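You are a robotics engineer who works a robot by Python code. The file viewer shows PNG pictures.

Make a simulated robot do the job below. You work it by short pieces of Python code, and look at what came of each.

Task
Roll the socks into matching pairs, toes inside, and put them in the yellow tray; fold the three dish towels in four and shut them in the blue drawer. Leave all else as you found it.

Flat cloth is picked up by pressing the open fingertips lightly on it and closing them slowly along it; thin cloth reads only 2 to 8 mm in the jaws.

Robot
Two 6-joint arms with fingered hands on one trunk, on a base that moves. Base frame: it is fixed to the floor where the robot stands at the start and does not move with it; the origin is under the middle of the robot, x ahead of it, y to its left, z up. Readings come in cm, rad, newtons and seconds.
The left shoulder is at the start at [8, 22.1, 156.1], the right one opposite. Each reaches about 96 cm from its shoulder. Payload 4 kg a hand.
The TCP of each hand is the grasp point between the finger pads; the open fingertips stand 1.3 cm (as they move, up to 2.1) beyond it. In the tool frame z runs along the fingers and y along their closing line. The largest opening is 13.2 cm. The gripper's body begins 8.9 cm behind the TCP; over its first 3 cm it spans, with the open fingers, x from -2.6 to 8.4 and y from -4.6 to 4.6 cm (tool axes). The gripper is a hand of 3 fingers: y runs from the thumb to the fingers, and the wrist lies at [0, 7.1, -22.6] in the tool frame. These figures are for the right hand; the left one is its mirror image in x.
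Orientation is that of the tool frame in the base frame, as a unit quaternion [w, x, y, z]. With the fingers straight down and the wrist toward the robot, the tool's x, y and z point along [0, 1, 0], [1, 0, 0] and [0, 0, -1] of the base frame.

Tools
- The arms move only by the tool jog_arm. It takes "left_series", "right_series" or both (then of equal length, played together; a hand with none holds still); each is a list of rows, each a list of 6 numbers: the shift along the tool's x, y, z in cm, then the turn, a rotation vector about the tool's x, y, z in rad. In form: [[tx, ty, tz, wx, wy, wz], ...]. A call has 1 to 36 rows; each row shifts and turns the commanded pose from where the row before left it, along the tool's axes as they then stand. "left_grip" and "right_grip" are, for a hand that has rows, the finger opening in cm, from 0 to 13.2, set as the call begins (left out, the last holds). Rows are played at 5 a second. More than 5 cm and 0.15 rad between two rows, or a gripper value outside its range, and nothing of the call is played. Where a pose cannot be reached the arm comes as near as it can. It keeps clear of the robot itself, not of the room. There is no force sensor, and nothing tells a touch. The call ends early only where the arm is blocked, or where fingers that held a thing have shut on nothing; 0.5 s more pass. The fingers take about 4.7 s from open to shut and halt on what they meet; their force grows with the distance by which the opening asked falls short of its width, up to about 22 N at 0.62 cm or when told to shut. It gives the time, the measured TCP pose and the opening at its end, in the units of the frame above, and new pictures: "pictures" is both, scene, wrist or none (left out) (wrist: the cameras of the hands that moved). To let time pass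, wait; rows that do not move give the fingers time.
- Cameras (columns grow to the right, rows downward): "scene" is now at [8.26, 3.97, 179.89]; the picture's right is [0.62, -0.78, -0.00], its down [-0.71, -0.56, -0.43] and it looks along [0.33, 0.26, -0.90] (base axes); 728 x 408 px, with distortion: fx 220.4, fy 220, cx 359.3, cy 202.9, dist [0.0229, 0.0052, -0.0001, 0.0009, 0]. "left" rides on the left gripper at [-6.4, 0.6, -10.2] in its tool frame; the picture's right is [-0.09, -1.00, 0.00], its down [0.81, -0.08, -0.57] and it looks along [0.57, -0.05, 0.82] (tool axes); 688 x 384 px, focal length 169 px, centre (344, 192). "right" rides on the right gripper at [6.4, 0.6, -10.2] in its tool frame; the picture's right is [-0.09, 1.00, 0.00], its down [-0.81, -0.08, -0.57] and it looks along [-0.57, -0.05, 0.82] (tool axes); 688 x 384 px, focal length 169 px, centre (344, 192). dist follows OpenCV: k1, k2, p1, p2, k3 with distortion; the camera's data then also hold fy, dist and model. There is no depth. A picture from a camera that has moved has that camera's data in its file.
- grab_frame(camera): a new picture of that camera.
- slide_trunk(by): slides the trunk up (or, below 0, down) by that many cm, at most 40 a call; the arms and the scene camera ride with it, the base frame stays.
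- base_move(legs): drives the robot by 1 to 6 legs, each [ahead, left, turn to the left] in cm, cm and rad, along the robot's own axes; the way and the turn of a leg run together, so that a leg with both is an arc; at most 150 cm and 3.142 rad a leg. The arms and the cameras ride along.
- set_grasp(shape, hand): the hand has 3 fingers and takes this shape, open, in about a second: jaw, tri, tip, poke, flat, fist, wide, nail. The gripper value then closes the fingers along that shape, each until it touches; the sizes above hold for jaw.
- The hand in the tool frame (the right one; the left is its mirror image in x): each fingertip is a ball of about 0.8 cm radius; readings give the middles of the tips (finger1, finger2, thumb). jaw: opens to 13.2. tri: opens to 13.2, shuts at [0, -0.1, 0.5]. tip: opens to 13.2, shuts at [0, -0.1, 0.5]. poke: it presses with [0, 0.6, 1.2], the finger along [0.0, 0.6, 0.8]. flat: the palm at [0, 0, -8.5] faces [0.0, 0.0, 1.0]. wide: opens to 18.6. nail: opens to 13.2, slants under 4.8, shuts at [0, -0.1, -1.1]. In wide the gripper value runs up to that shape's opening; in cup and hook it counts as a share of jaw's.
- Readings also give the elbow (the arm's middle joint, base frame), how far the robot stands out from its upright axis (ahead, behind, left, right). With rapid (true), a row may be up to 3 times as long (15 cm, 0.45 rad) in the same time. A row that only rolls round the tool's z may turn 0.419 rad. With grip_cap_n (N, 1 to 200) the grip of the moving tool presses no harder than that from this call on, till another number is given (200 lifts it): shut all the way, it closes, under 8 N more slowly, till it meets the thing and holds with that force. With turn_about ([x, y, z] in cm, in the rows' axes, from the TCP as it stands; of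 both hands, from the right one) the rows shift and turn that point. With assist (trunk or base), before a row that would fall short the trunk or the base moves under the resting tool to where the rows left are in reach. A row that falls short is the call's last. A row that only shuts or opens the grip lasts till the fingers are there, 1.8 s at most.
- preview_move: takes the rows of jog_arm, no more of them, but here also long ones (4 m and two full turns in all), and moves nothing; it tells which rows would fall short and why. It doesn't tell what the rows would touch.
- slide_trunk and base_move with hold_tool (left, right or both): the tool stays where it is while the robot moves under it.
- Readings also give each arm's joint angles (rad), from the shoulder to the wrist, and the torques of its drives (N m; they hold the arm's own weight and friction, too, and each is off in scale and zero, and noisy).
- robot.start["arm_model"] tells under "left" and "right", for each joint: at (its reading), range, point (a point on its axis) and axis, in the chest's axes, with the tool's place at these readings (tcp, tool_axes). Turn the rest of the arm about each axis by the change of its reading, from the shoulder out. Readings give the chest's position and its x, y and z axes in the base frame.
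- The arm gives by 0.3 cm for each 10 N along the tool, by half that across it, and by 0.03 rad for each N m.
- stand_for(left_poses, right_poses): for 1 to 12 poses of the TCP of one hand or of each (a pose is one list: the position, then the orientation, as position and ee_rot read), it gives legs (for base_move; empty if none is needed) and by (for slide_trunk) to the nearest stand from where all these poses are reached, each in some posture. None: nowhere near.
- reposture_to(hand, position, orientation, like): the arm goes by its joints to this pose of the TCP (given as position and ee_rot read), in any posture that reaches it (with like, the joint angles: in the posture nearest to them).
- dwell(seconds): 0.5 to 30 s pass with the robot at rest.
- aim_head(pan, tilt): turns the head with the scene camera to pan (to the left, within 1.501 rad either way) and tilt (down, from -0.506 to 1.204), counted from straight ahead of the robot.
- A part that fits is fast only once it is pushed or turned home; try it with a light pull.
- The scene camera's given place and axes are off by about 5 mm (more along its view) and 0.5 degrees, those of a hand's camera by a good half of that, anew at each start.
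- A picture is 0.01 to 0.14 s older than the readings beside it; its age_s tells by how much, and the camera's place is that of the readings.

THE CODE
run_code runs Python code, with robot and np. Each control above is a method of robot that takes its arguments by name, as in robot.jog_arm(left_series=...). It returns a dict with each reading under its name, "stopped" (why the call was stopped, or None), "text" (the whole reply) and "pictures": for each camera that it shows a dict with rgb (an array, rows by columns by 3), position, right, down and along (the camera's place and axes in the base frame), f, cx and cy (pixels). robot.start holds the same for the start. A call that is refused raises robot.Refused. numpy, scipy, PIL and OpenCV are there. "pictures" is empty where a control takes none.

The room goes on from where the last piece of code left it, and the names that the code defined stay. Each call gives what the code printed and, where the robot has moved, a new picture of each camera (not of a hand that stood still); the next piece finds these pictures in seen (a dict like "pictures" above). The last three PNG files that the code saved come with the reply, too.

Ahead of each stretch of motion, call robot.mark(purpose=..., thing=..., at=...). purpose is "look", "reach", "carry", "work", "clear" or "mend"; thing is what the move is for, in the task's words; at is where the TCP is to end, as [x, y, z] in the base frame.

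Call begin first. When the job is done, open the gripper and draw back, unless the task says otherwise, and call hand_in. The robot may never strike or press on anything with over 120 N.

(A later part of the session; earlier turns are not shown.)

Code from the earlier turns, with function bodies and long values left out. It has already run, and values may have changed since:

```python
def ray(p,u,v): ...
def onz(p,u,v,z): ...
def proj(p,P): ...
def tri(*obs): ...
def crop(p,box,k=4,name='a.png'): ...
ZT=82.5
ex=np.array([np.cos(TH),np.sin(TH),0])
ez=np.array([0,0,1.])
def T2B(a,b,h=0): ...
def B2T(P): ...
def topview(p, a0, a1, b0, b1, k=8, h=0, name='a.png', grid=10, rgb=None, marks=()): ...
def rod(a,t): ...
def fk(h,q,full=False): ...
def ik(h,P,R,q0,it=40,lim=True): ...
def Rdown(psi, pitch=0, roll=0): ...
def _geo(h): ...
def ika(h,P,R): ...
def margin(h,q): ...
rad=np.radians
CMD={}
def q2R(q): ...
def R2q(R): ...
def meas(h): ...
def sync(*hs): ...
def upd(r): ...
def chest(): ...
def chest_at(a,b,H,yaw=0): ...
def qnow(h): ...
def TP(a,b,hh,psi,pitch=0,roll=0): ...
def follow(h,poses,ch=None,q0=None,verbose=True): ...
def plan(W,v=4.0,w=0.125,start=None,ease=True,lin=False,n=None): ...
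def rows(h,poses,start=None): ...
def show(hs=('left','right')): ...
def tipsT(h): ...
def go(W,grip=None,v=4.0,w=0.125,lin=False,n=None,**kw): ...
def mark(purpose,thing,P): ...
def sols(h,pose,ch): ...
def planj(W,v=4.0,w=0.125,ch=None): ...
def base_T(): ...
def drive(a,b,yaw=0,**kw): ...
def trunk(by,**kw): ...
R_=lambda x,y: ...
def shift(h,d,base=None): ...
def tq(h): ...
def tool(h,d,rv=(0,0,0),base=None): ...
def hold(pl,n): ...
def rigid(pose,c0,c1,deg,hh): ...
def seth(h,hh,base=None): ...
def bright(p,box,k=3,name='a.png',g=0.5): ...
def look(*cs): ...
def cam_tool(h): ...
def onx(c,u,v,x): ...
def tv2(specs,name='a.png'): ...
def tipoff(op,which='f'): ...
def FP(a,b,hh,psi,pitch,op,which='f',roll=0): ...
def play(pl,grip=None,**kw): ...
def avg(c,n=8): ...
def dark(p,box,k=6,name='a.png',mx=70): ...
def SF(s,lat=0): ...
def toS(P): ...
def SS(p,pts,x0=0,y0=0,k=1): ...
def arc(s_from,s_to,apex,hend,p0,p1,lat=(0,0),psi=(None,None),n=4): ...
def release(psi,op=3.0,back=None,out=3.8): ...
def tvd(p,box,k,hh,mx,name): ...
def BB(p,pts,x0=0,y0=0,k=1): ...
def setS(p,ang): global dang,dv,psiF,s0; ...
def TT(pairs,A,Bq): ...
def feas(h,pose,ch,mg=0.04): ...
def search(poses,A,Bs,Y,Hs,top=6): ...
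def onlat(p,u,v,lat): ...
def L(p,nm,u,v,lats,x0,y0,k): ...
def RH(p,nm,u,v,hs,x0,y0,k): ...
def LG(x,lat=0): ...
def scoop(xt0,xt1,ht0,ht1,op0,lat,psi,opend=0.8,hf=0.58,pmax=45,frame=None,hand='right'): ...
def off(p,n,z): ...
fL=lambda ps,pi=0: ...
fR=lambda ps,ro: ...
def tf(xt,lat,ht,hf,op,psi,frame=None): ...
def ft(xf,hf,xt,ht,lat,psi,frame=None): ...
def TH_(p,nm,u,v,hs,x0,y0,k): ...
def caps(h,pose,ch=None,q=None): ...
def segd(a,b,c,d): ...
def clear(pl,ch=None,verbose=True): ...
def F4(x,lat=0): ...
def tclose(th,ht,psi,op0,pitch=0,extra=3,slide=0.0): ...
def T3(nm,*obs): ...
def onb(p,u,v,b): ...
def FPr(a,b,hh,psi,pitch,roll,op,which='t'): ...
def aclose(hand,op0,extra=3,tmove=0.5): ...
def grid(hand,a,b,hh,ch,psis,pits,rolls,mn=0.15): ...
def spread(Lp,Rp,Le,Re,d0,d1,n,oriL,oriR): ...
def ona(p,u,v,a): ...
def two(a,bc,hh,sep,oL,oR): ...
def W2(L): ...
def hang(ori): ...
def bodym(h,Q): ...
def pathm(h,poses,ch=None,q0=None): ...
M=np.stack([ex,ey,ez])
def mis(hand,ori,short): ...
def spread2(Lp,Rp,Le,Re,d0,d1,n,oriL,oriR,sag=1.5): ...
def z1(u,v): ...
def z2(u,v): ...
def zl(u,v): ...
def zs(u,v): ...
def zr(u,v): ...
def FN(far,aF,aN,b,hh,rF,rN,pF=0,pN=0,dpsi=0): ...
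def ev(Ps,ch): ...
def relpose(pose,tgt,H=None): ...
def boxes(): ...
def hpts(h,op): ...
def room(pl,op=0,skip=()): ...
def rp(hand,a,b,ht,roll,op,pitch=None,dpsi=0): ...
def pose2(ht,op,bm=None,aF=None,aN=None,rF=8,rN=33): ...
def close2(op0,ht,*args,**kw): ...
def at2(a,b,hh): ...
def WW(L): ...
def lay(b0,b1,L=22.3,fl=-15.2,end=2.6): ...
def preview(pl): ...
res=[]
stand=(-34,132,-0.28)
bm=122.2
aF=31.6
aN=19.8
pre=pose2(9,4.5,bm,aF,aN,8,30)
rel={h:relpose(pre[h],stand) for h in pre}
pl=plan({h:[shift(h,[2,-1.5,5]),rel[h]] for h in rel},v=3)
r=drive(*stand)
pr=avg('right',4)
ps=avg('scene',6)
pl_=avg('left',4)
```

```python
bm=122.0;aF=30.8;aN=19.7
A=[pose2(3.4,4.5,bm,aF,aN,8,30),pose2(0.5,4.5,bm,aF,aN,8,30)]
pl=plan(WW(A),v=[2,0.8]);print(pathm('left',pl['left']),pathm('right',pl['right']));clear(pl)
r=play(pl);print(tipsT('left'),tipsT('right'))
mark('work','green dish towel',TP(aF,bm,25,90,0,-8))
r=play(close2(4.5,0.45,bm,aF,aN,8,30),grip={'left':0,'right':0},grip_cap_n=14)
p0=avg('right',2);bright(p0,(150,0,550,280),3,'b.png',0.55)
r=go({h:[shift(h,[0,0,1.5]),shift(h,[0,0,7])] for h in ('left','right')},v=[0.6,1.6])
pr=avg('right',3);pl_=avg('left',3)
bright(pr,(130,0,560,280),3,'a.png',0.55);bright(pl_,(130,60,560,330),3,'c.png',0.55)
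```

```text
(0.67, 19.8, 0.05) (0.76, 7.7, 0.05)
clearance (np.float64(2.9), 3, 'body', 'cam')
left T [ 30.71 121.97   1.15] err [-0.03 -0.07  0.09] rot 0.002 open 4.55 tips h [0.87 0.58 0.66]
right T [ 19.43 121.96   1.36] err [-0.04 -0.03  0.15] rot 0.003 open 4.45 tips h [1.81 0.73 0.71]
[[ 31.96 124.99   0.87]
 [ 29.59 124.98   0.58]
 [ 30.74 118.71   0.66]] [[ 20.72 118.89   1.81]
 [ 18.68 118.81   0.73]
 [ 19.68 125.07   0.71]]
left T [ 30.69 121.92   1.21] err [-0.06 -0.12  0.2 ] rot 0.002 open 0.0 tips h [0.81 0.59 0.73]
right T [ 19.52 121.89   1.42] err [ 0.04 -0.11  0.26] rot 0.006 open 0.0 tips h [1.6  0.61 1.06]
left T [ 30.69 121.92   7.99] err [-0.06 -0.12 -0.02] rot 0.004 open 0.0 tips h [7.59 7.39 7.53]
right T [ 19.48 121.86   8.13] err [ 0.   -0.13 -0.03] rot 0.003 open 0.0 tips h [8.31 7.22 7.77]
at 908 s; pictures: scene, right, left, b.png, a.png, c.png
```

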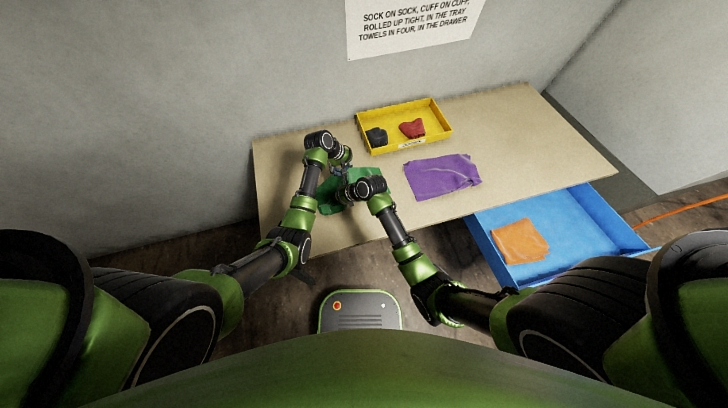

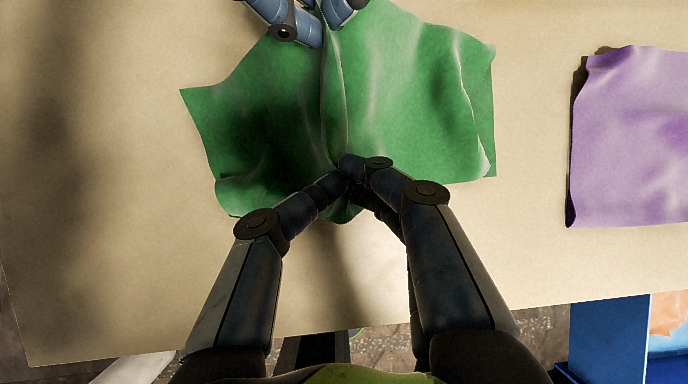

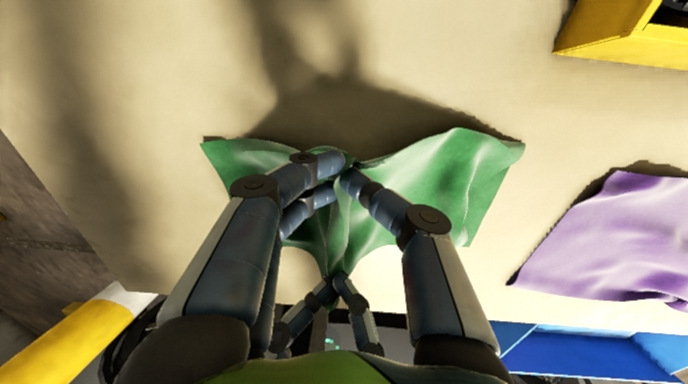

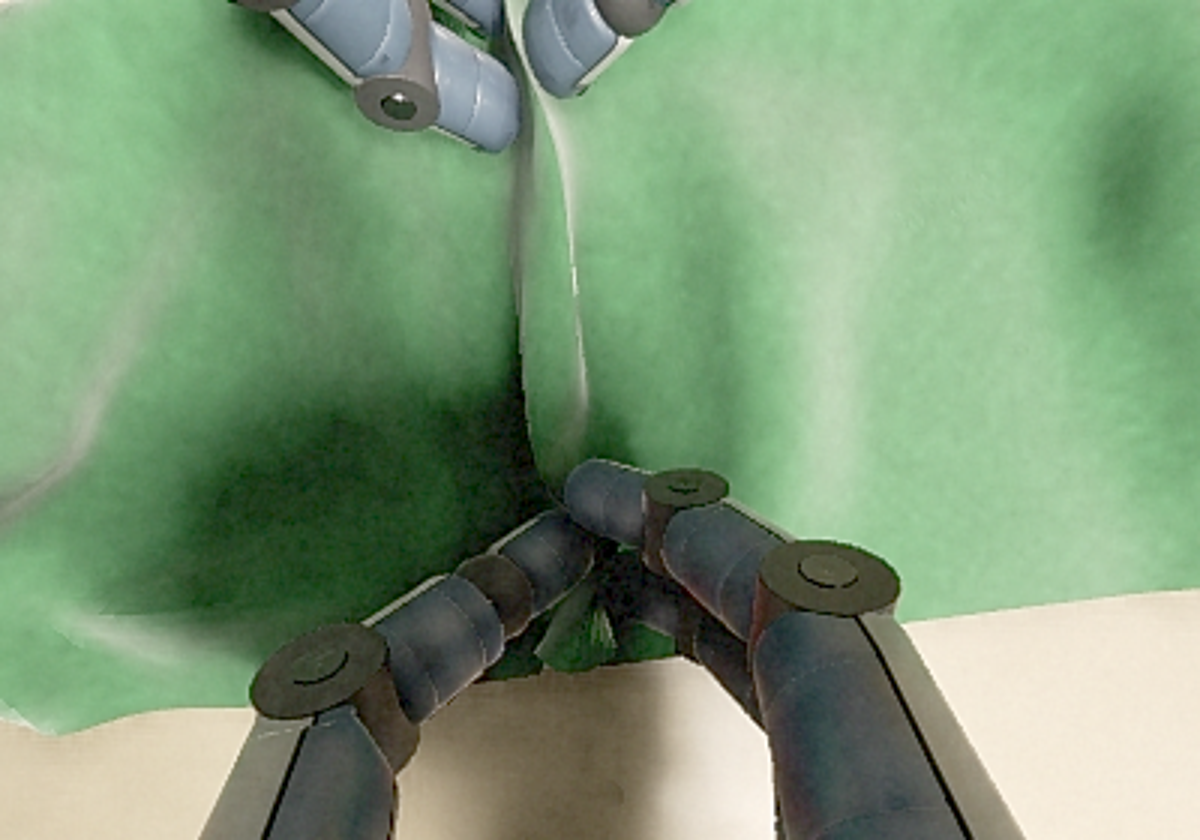

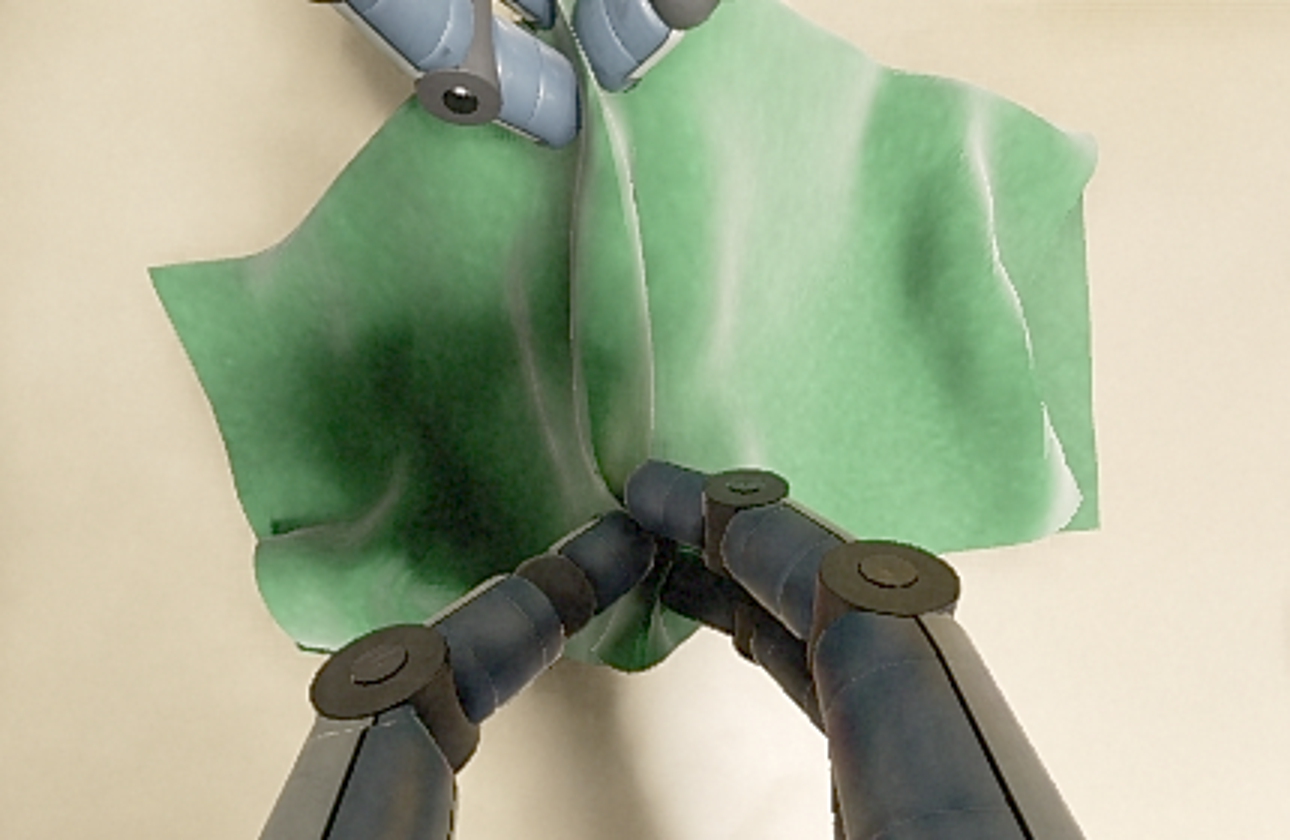

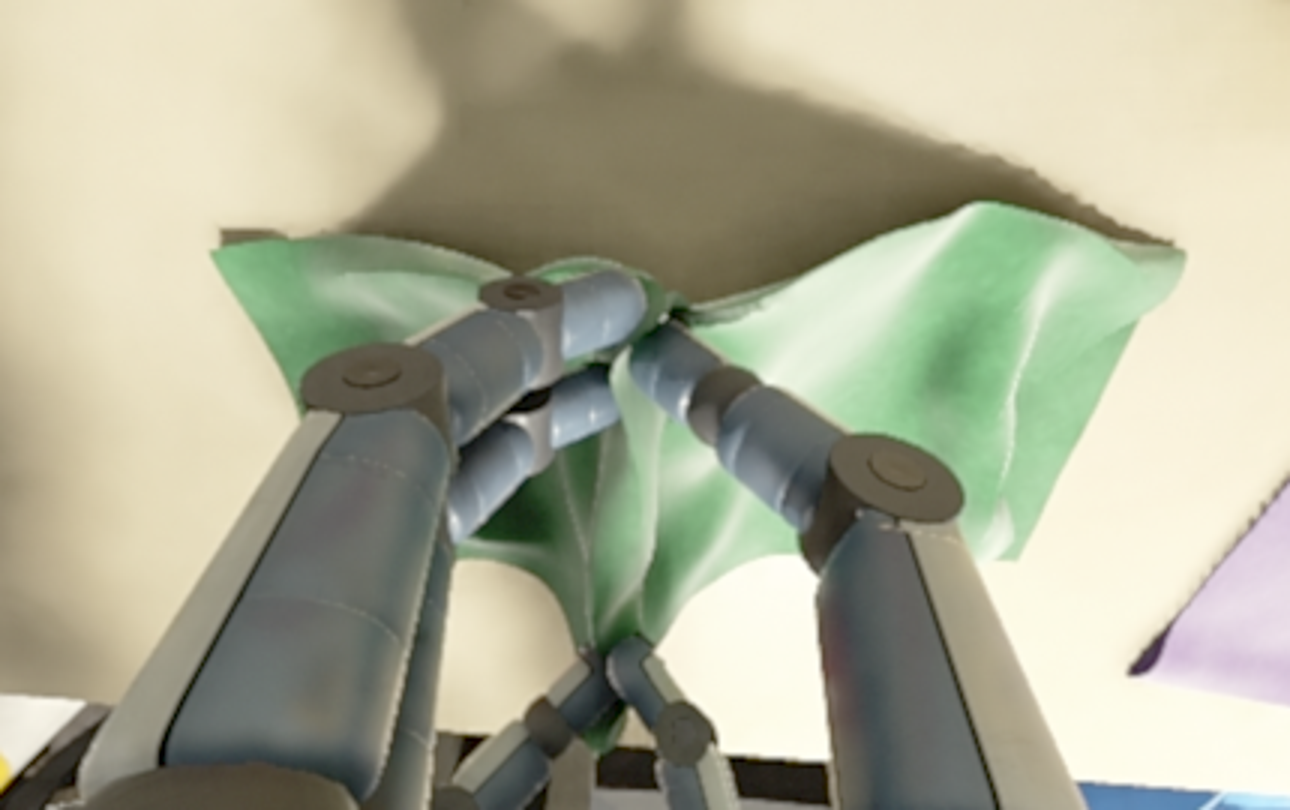

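```python
ORI={h:CMD[h][1] for h in CMD};OFF={h:B2T(CMD[h][0])-B2T(CMD['left'][0]) for h in CMD};print(OFF)
Lp=B2T(CMD['left'][0])
for hh in (14,20,27):
    P=at2(Lp[0],Lp[1],hh);print(hh,[round(float(feas(h,P[h],chest())),2) for h in P])
path=lay(46,18.5,L=23.5);res=[];cb=base_T()
for ba in (-54,-58,-62,-66,-70):
  for bb in (44,48,52,56):
    for H in (128,132,136,140,144):
        ch=chest_at(ba,bb,H,-0.28)
        m,c=ev([at2(-8.4,b,hh) for b,hh in path+[(19,1)]],ch)
        res.append((round(float(m),2),float(c),ba,bb,H))
for x in sorted([x for x in res if x[1]>1.5],reverse=True)[:8]:print(x)
print(room(WW([at2(-8.4,b,hh) for b,hh in path]),0,skip=[('tip','floor'),('kn','floor'),('th','floor')]),room(WW([at2(-8.4,18,-12.6)]),2.6,skip=[('tip','floor'),('kn','floor'),('th','floor')]))
```

```text
{'left': array([0., 0., 0.]), 'right': array([-11.27,  -0.05,   0.16])}
14 [0.53, 0.62]
20 [0.4, 0.47]
27 [0.26, 0.29]
(0.26, 2.4, -58, 48, 136)
(0.21, 2.9, -58, 52, 132)
(0.21, 2.2, -58, 48, 132)
(0.21, 1.7, -62, 48, 132)
(0.16, 2.6, -62, 52, 128)
(0.15, 2.9, -54, 48, 140)
(0.15, 2.9, -54, 48, 136)
(0.14, 2.8, -54, 48, 132)
[('left', (1.5, 5, 'cam', 'top')), ('right', (1.7, 5, 'body', 'panel'))] [('left', (1.5, 0, 'cam', 'top')), ('right', (1.7, 0, 'body', 'panel'))]
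at 908 s; pictures: none, as the robot has not moved
```

```python
pl=plan(WW([at2(Lp[0]-0.5,Lp[1],18),at2(Lp[0]-1.5,Lp[1],27.5)]),v=2.4);clear(pl)
r=play(pl)
pr=avg('right',3);pl_=avg('left',3);ps=avg('scene',4)
bright(pr,(200,0,500,280),4,'a.png',0.55);bright(pl_,(200,80,500,330),4,'c.png',0.55);bright(ps,(280,110,400,220),8,'b.png',0.6)
```

```text
clearance (np.float64(2.7), 9, 'fore', 'body')
left T [ 29.18 121.95  27.43] err [-0.06 -0.08 -0.07] rot 0.005 open 0.0 tips h [27.04 26.84 26.97]
right T [ 17.95 121.88  27.61] err [-0.03 -0.11 -0.05] rot 0.003 open 0.0 tips h [27.79 26.7  27.25]
at 912 s; pictures: scene, right, left, a.png, c.png, b.png
```

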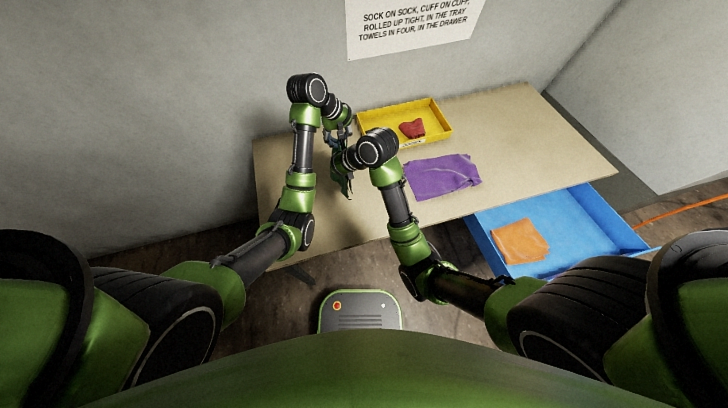

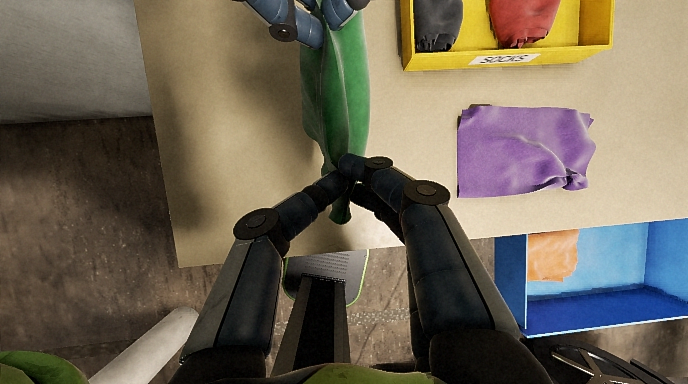

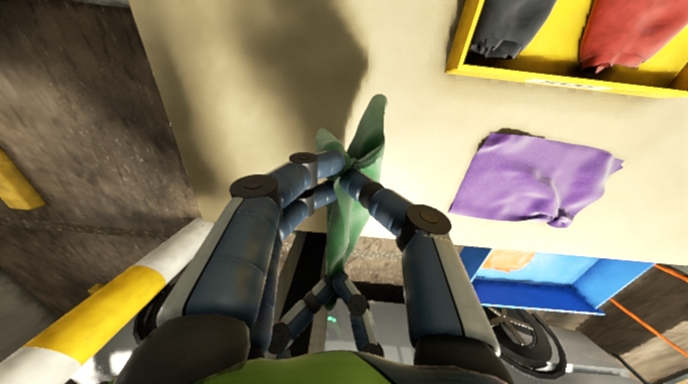

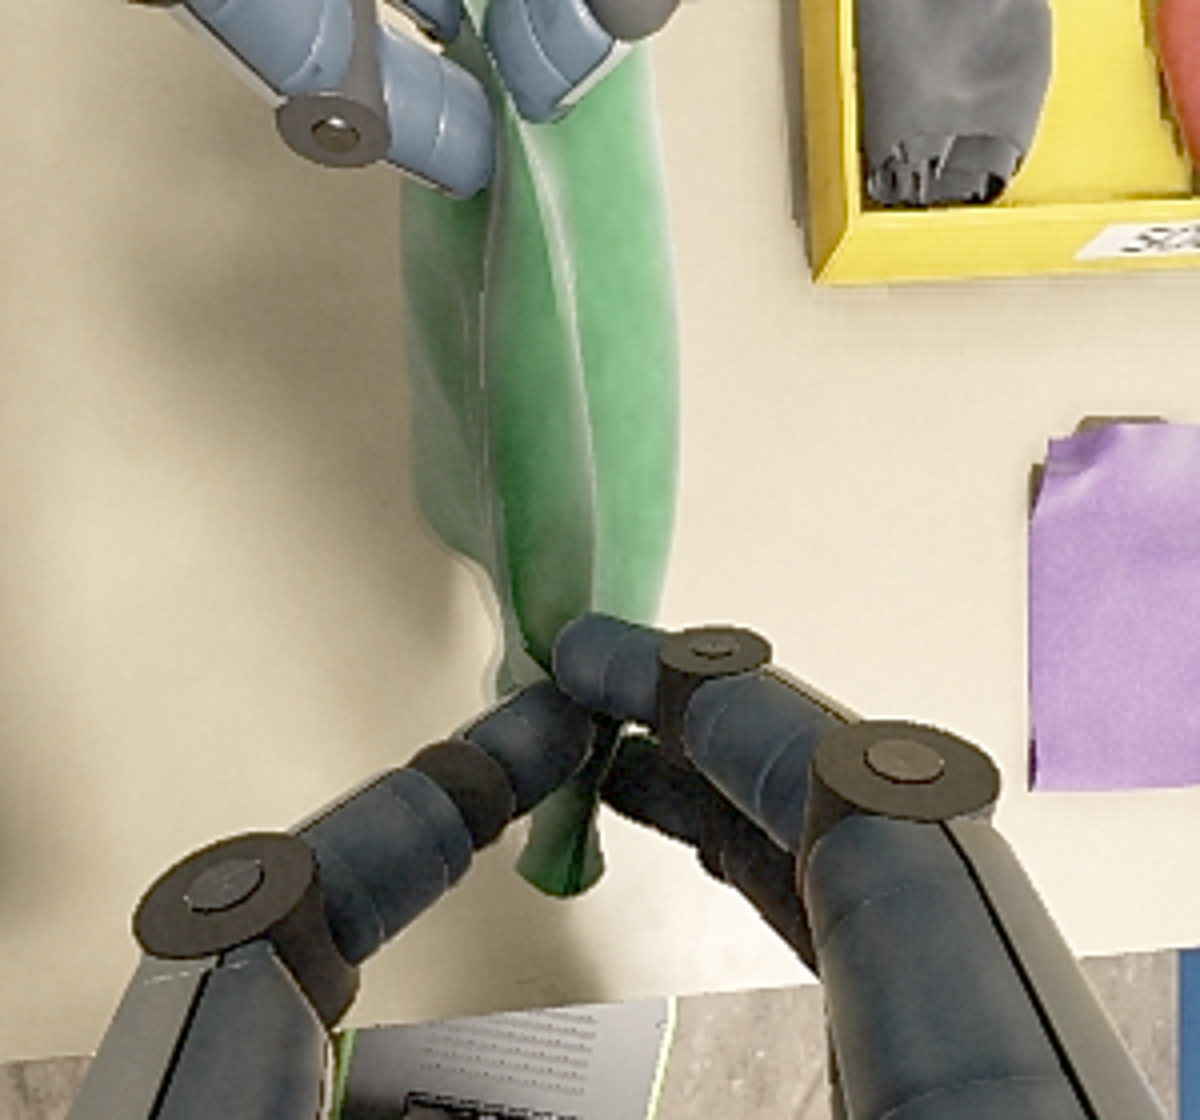

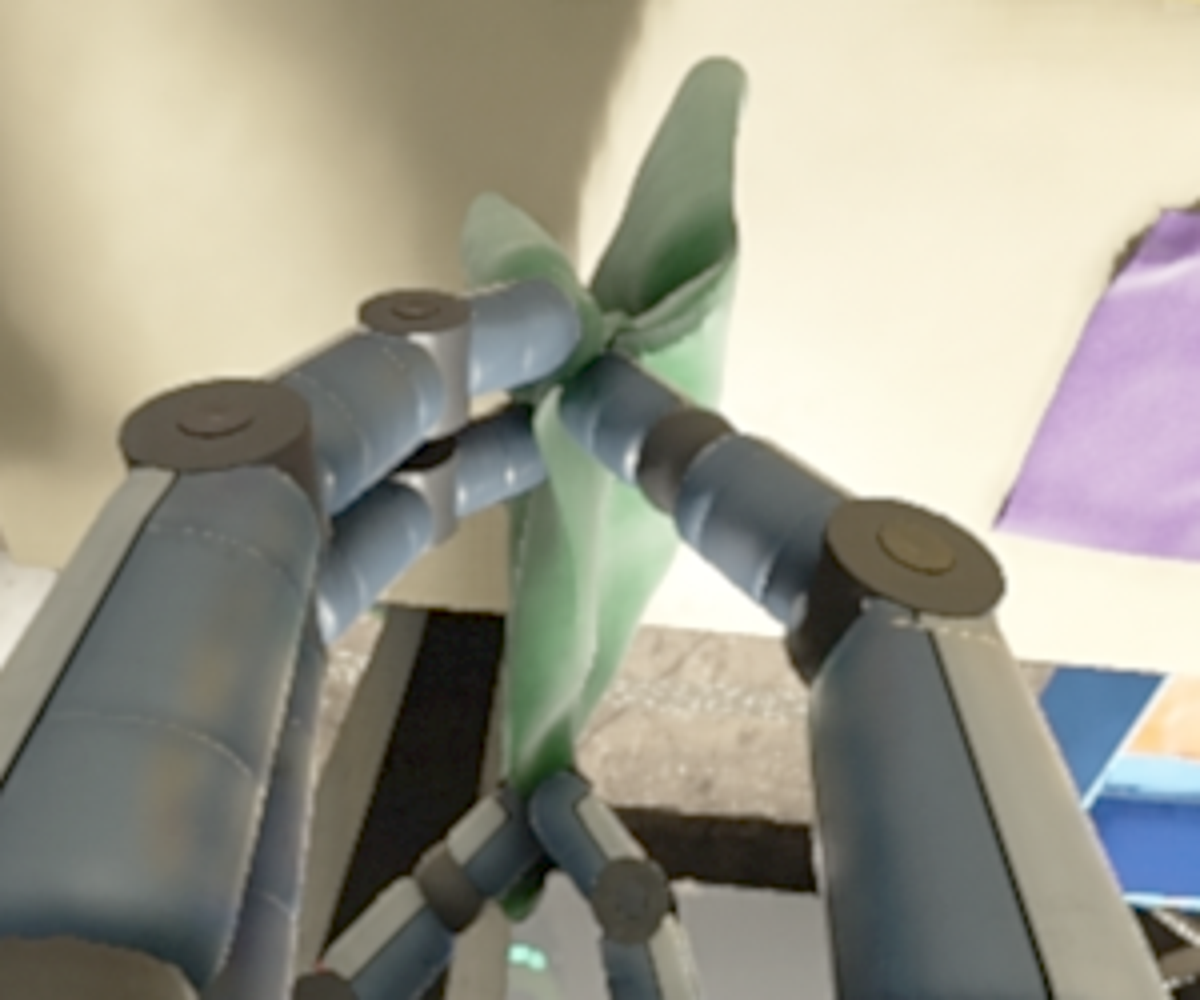

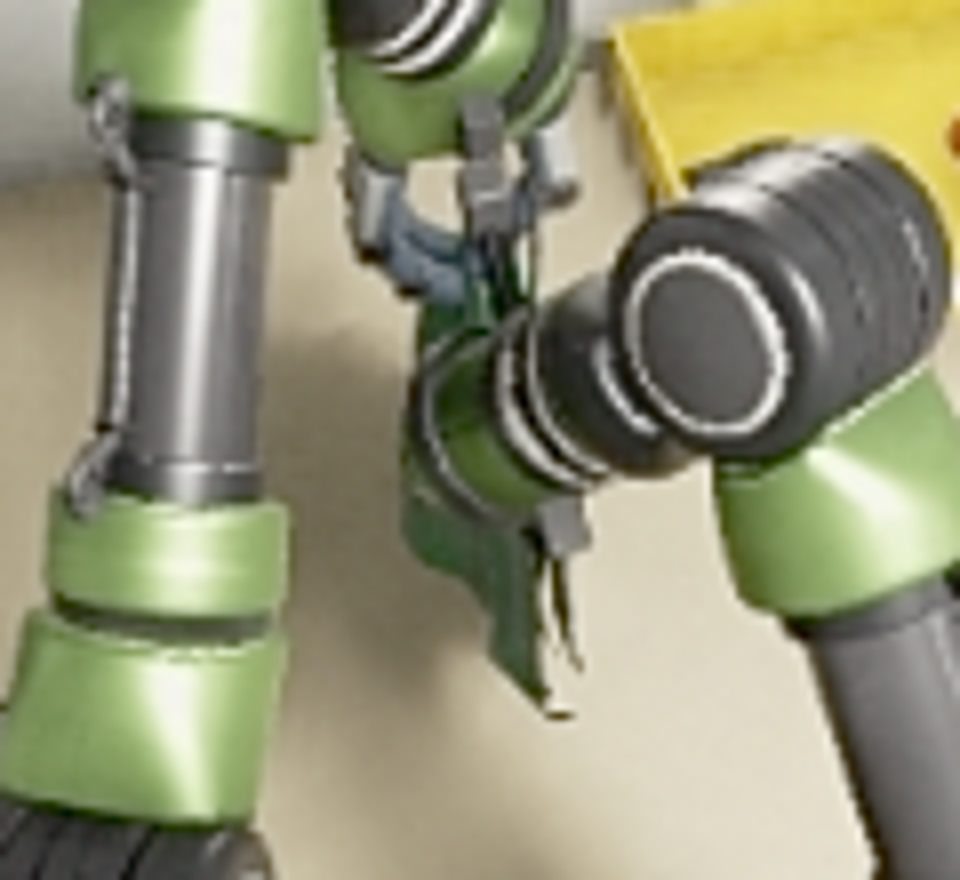

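```python
pr=avg('right',4);pl_=avg('left',4);ps=avg('scene',6)
print('far R',[B2T(onz(pl_,200+718/4,80+58/4,ZT+hh)).round(1) for hh in (3,5,7,9)])
print('far L',[B2T(onz(pl_,200+485/4,80+193/4,ZT+hh)).round(1) for hh in (5,7,9,11)],[B2T(onz(pr,200+415/4,515/4,ZT+hh)).round(1) for hh in (5,7,9,11)])
print('near R',[B2T(onz(ps,280+580/8,110+668/8,ZT+hh)).round(1) for hh in (1,3,5,7)])
print('near L',[B2T(onz(ps,280+548/8,110+712/8,ZT+hh)).round(1) for hh in (3,5,7,9)])
print('near L2',[B2T(onz(ps,280+572/8,110+715/8,ZT+hh)).round(1) for hh in (3,5,7,9)])
bright(ps,(320,140,380,210),14,'b.png',0.5);bright(pl_,(290,80,410,320),5,'c.png',0.55)
```

```text
far R [array([ 36.5, 116.6,   3. ]), array([ 36.3, 116.9,   5. ]), array([ 36.2, 117.2,   7. ]), array([ 36. , 117.5,   9. ])]
far L [array([ 30. , 126.7,   5. ]), array([ 30.2, 126.4,   7. ]), array([ 30.4, 126.1,   9. ]), array([ 30.7, 125.8,  11. ])] [array([ 28.6, 127.9,   5. ]), array([ 28. , 127.6,   7. ]), array([ 27.4, 127.3,   9. ]), array([ 26.8, 126.9,  11. ])]
near R [array([ 22.3, 119. ,   1. ]), array([ 21.2, 119.2,   3. ]), array([ 20.1, 119.5,   5. ]), array([ 19. , 119.7,   7. ])]
near L [array([ 19.1, 121.5,   3. ]), array([ 18. , 121.7,   5. ]), array([ 17. , 121.9,   7. ]), array([ 15.9, 122.1,   9. ])]
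near L2 [array([ 18.5, 120.4,   3. ]), array([ 17.5, 120.6,   5. ]), array([ 16.5, 120.8,   7. ]), array([ 15.4, 121. ,   9. ])]
at 912 s; pictures: b.png, c.png
```

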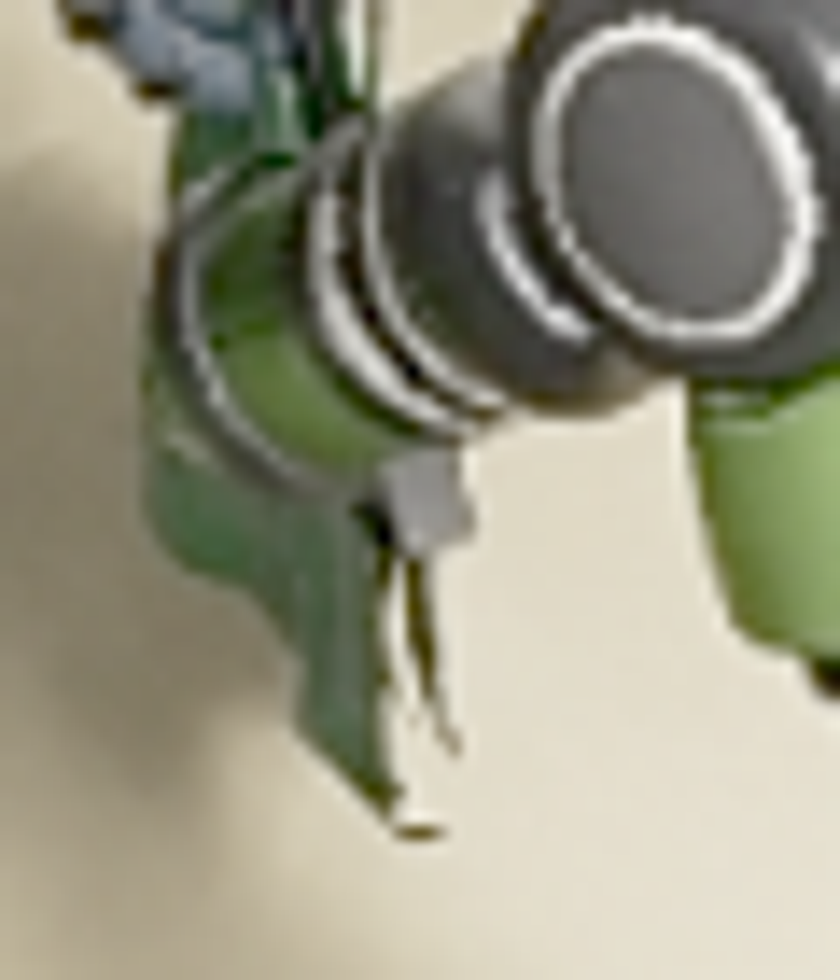

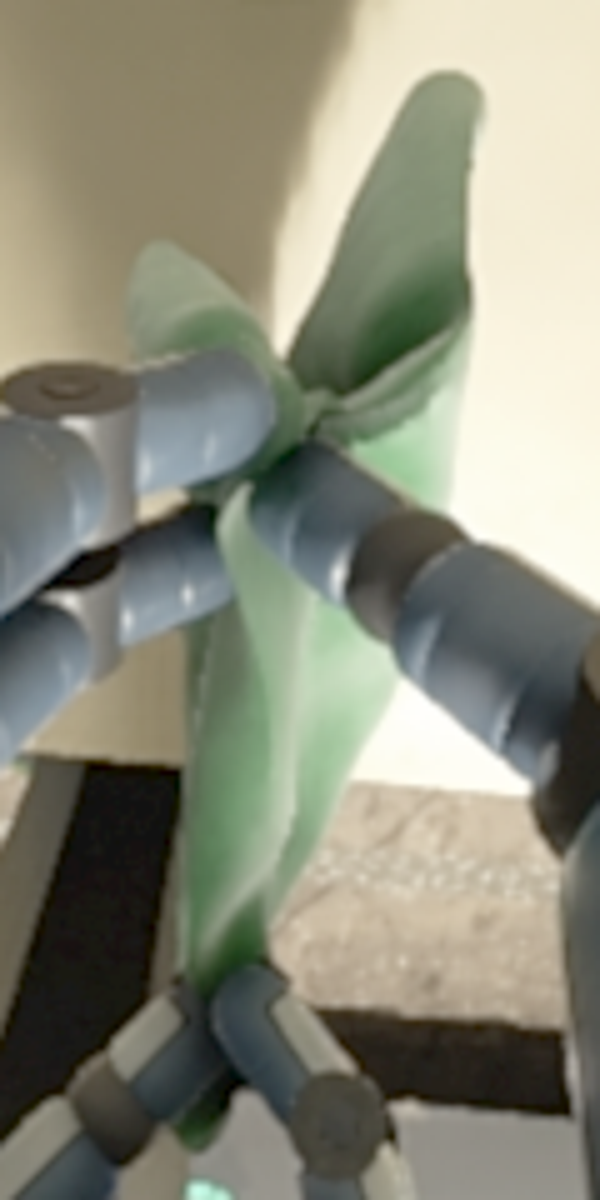

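```python
mark('carry','green dish towel',at2(-8.4,18.5,-12.6)['left'])
r=drive(-58,50,-0.28);show()
def at3(a,b,hh,tl=0,tr=None,dhN=0):
    "as at2, the hands leaning so that the fingers point tl degrees to the left"
    tr=tl if tr is None else tr;P=at2(a,b,hh)
    return {'left':(P['left'][0],rod(ex,rad(tl))@P['left'][1]),'right':(P['right'][0]+ez*dhN,rod(ex,rad(tr))@P['right'][1])}
print((M@at3(0,0,0,30)['left'][1])[:,2])
for H in (144,136):
  ch=chest_at(-58,50,H,-0.28)
  for tl,tr in ((0,0),(20,10),(30,15),(30,30),(40,20)):
    print(H,tl,tr,[tuple(round(float(x),2) for x in ev([at3(-8.4,b,hh+H-136,tl,tr)],ch)) for b,hh in ((46,9),(38,5),(30,-1),(24,-6))])
```

```text
base [-58.52  51.32  -0.3 ]
left T [ 4.37 40.37 27.47] err [0. 0. 0.] rot 0.000 open 0.0 tips h [27.08 26.87 27.01]
right T [-6.81 40.43 27.62] err [0. 0. 0.] rot 0.000 open 0.0 tips h [27.8  26.71 27.26]
[ 0.14  0.52 -0.84]
144 0 0 [(0.32, 2.9), (0.34, 2.9), (0.48, 2.9), (0.32, 2.9)]
144 20 10 [(0.17, 0.6), (0.34, 3.1), (0.39, 3.4), (0.25, 3.4)]
144 30 15 [(0.1, -0.7), (0.27, 1.9), (0.34, 3.9), (0.14, 3.9)]
144 30 30 [(0.1, 2.0), (0.27, 2.9), (0.25, 2.9), (0.14, 2.9)]
144 40 20 [(0.04, -1.9), (0.21, 0.8), (0.3, 3.8), (-9.0, -9.0)]
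136 0 0 [(0.32, 2.9), (0.34, 2.9), (0.48, 2.9), (0.32, 2.9)]
136 20 10 [(0.17, 0.6), (0.34, 3.1), (0.39, 3.4), (0.25, 3.4)]
136 30 15 [(0.1, -0.7), (0.27, 1.9), (0.34, 3.9), (0.14, 3.9)]
136 30 30 [(0.1, 2.0), (0.27, 2.9), (0.25, 2.9), (0.14, 2.9)]
136 40 20 [(0.04, -1.9), (0.21, 0.8), (0.3, 3.8), (-9.0, -9.0)]
at 917 s; pictures: scene, right, left
```

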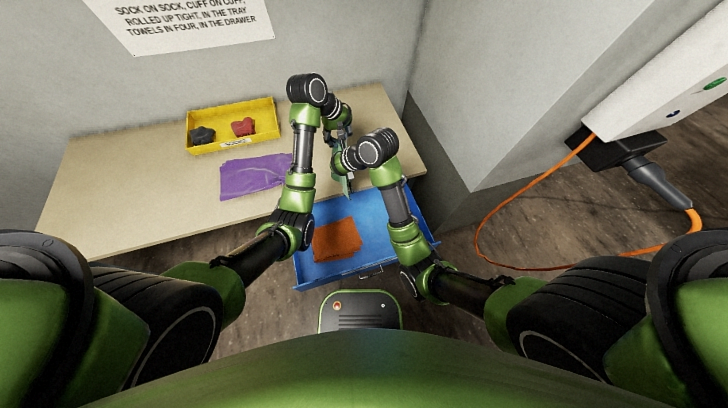

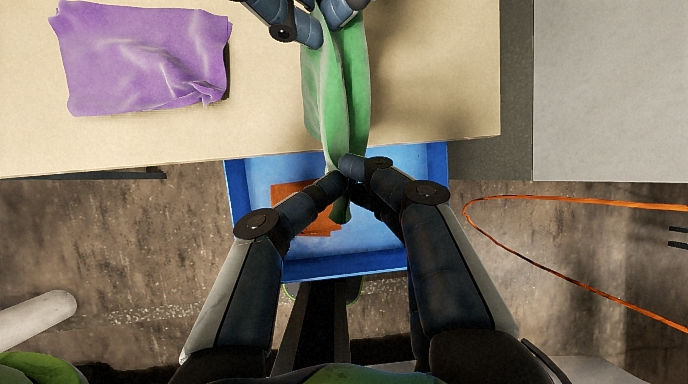

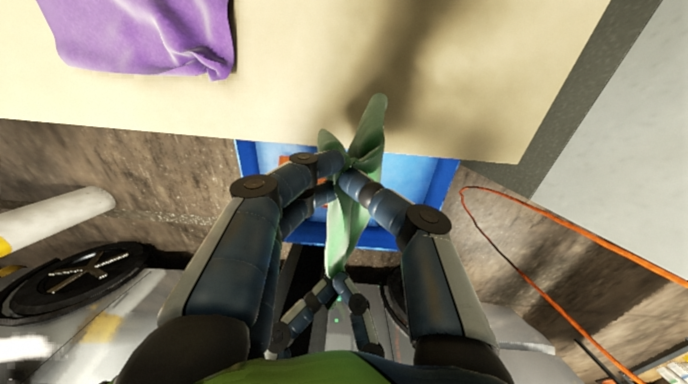

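```python
pl=plan(WW([at3(-6,40.5,26,12,12),at3(-10.5,41.5,19,30,28)]),v=2.2,w=0.1);print(pathm('left',pl['left']),pathm('right',pl['right']));clear(pl)
r=play(pl)
trunk(-8);show()
pr=avg('right',4);pl_=avg('left',4);ps=avg('scene',6)
bright(pr,(200,0,550,280),3,'a.png',0.55);bright(pl_,(200,40,550,330),3,'c.png',0.55);bright(ps,(300,150,440,280),7,'b.png',0.6)
```

```text
(0.04, 14.5, 0.08) (0.16, 3.2, 0.09)
clearance (np.float64(2.3), 7, 'fore', 'cam')
left T [-10.62  41.27  19.04] err [-0.15 -0.21  0.04] rot 0.001 open 0.0 tips h [19.   18.95 18.41]
right T [-21.77  41.22  19.14] err [-0.02 -0.23 -0.02] rot 0.005 open 0.0 tips h [18.85 17.72 19.07]
chest [-0.39, 46.09, 136.15]
left T [-10.62  41.37  11.09] err [0. 0. 0.] rot 0.000 open 0.0 tips h [11.05 11.   10.46]
right T [-21.79  41.31  11.2 ] err [0. 0. 0.] rot 0.000 open 0.0 tips h [10.91  9.78 11.13]
at 925 s; pictures: scene, right, left, a.png, c.png, b.png
```

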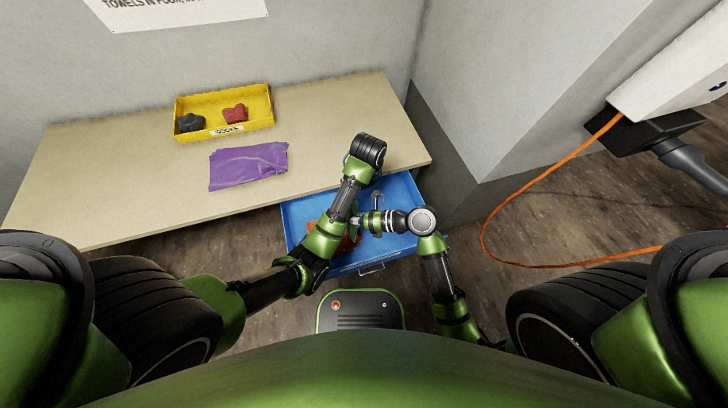

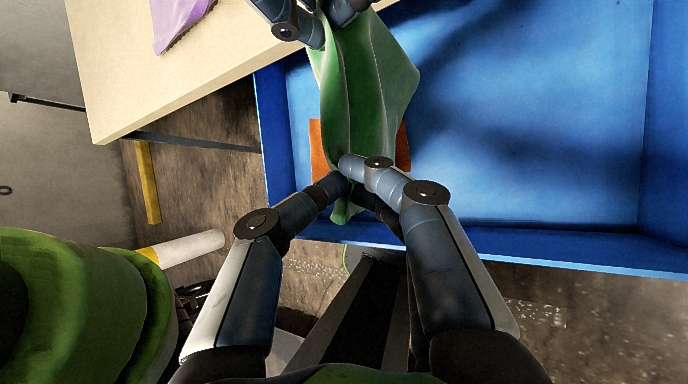

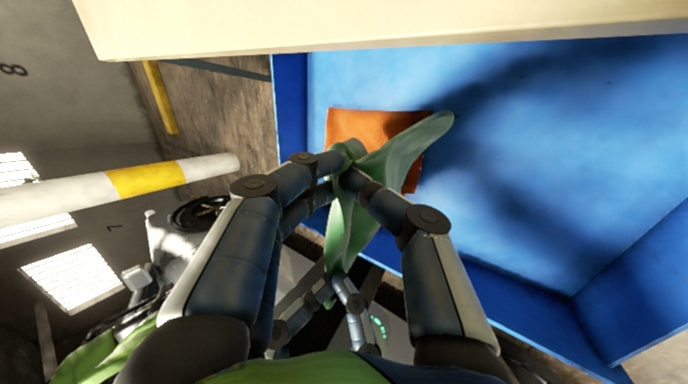

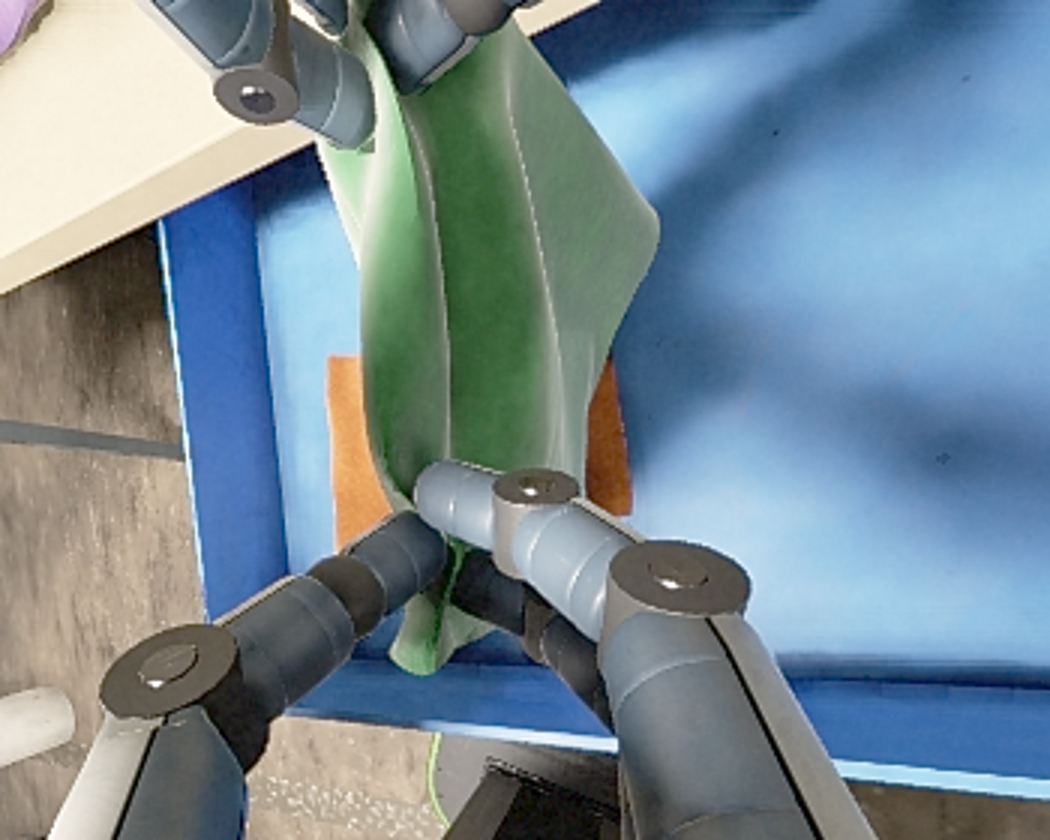

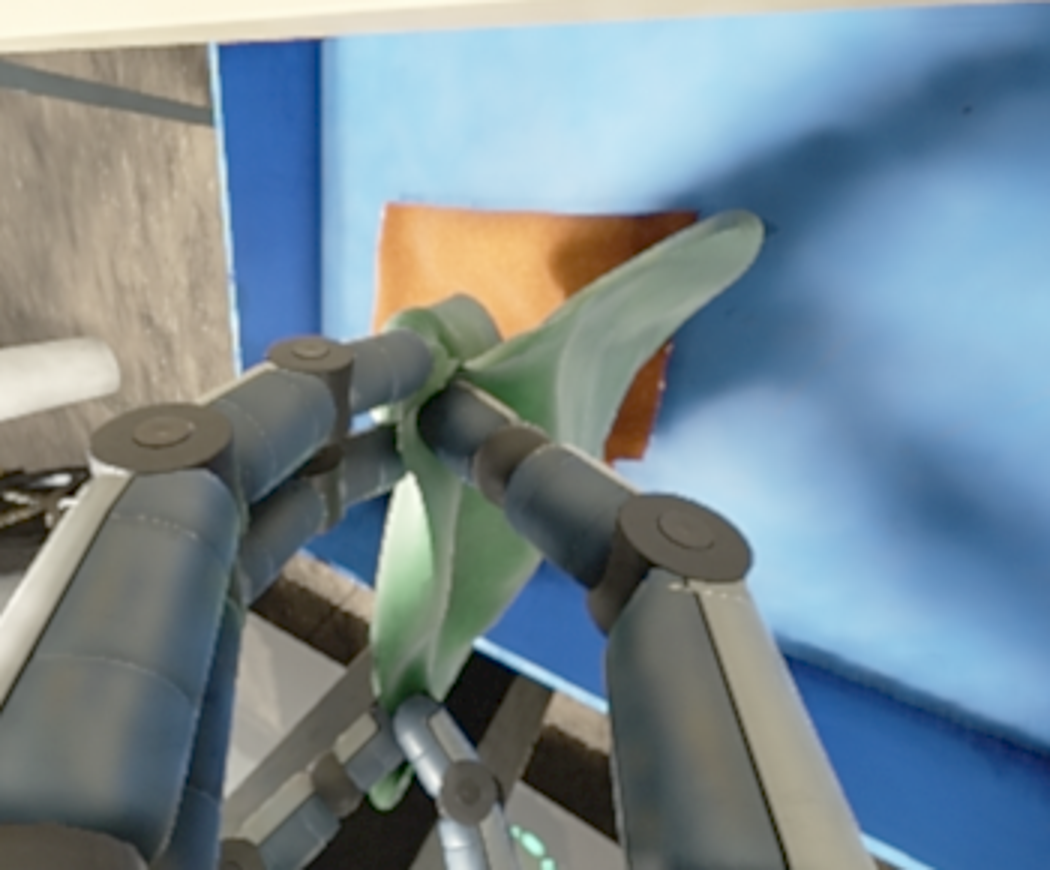

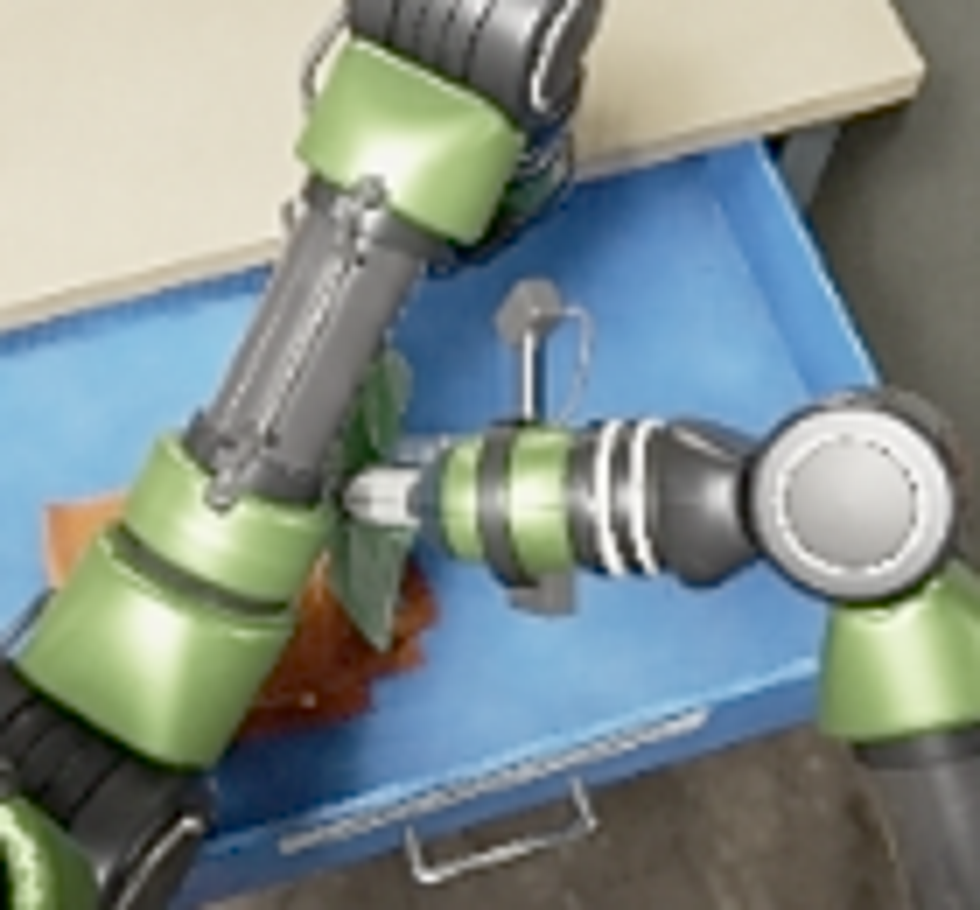

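```python
T3('far R',(pl_,200+752/3,40+218/3),(pr,200+657/3,225/3))
print('near L',[B2T(onz(ps,300+383/7,150+650/7,ZT+hh)).round(1) for hh in (-12,-10,-8,-6)])
print('far L',[B2T(onz(pl_,200+465/3,40+297/3,ZT+hh)).round(1) for hh in (-9,-6,-3,0)])
```

```text
far R [ -5.2  36.5 -10.8] [0.2 0.2]
near L [array([-22.9,  42.3, -12. ]), array([-23.5,  42.5, -10. ]), array([-24.1,  42.6,  -8. ]), array([-24.7,  42.7,  -6. ])]
far L [array([-11.2,  50.8,  -9. ]), array([-10.6,  49.3,  -6. ]), array([-10.1,  47.8,  -3. ]), array([-9.5, 46.3,  0. ])]
at 925 s; pictures: none, as the robot has not moved
```

```python
L1=[at3(-9.8,46,11,26,28),at3(-9.3,45,9.3,27,28),at3(-9,41.5,7.0,29,28),at3(-8.8,36.5,4.4,30,28),at3(-8.6,31,0.2,28,26)]
L2=[at3(-8.4,25,-5.8,18,16),at3(-8.4,20.8,-10,7,5),at3(-8.4,18.5,-12.3,2,0)]
pl=plan(WW(L1+L2),v=1.8);print(pathm('left',pl['left']),pathm('right',pl['right']),room(pl,0,skip=[('tip','floor'),('kn','floor'),('th','floor')]));clear(pl)
pl=plan(WW(L1),v=1.7)
r=play(pl)
pr=avg('right',4);pl_=avg('left',4);ps=avg('scene',6)
bright(pr,(150,0,500,280),3,'a.png',0.55);bright(pl_,(150,40,500,330),3,'c.png',0.55);bright(ps,(300,150,440,280),7,'b.png',0.6)
```

```text
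(0.06, 12.5, 0.12) (0.27, 2.5, 0.09) [('left', (1.5, 23, 'cam', 'top')), ('right', (1.9, 23, 'body', 'panel'))]
clearance (np.float64(2.4), 1, 'fore', 'body')
left T [-8.67 30.9   0.12] err [-0.08 -0.09 -0.08] rot 0.006 open 0.0 tips h [ 0.05 -0.   -0.51]
right T [-19.94  30.93   0.31] err [-0.07 -0.02 -0.05] rot 0.002 open 0.0 tips h [ 0.03 -1.08  0.23]
at 929 s; pictures: scene, right, left, a.png, c.png, b.png
```

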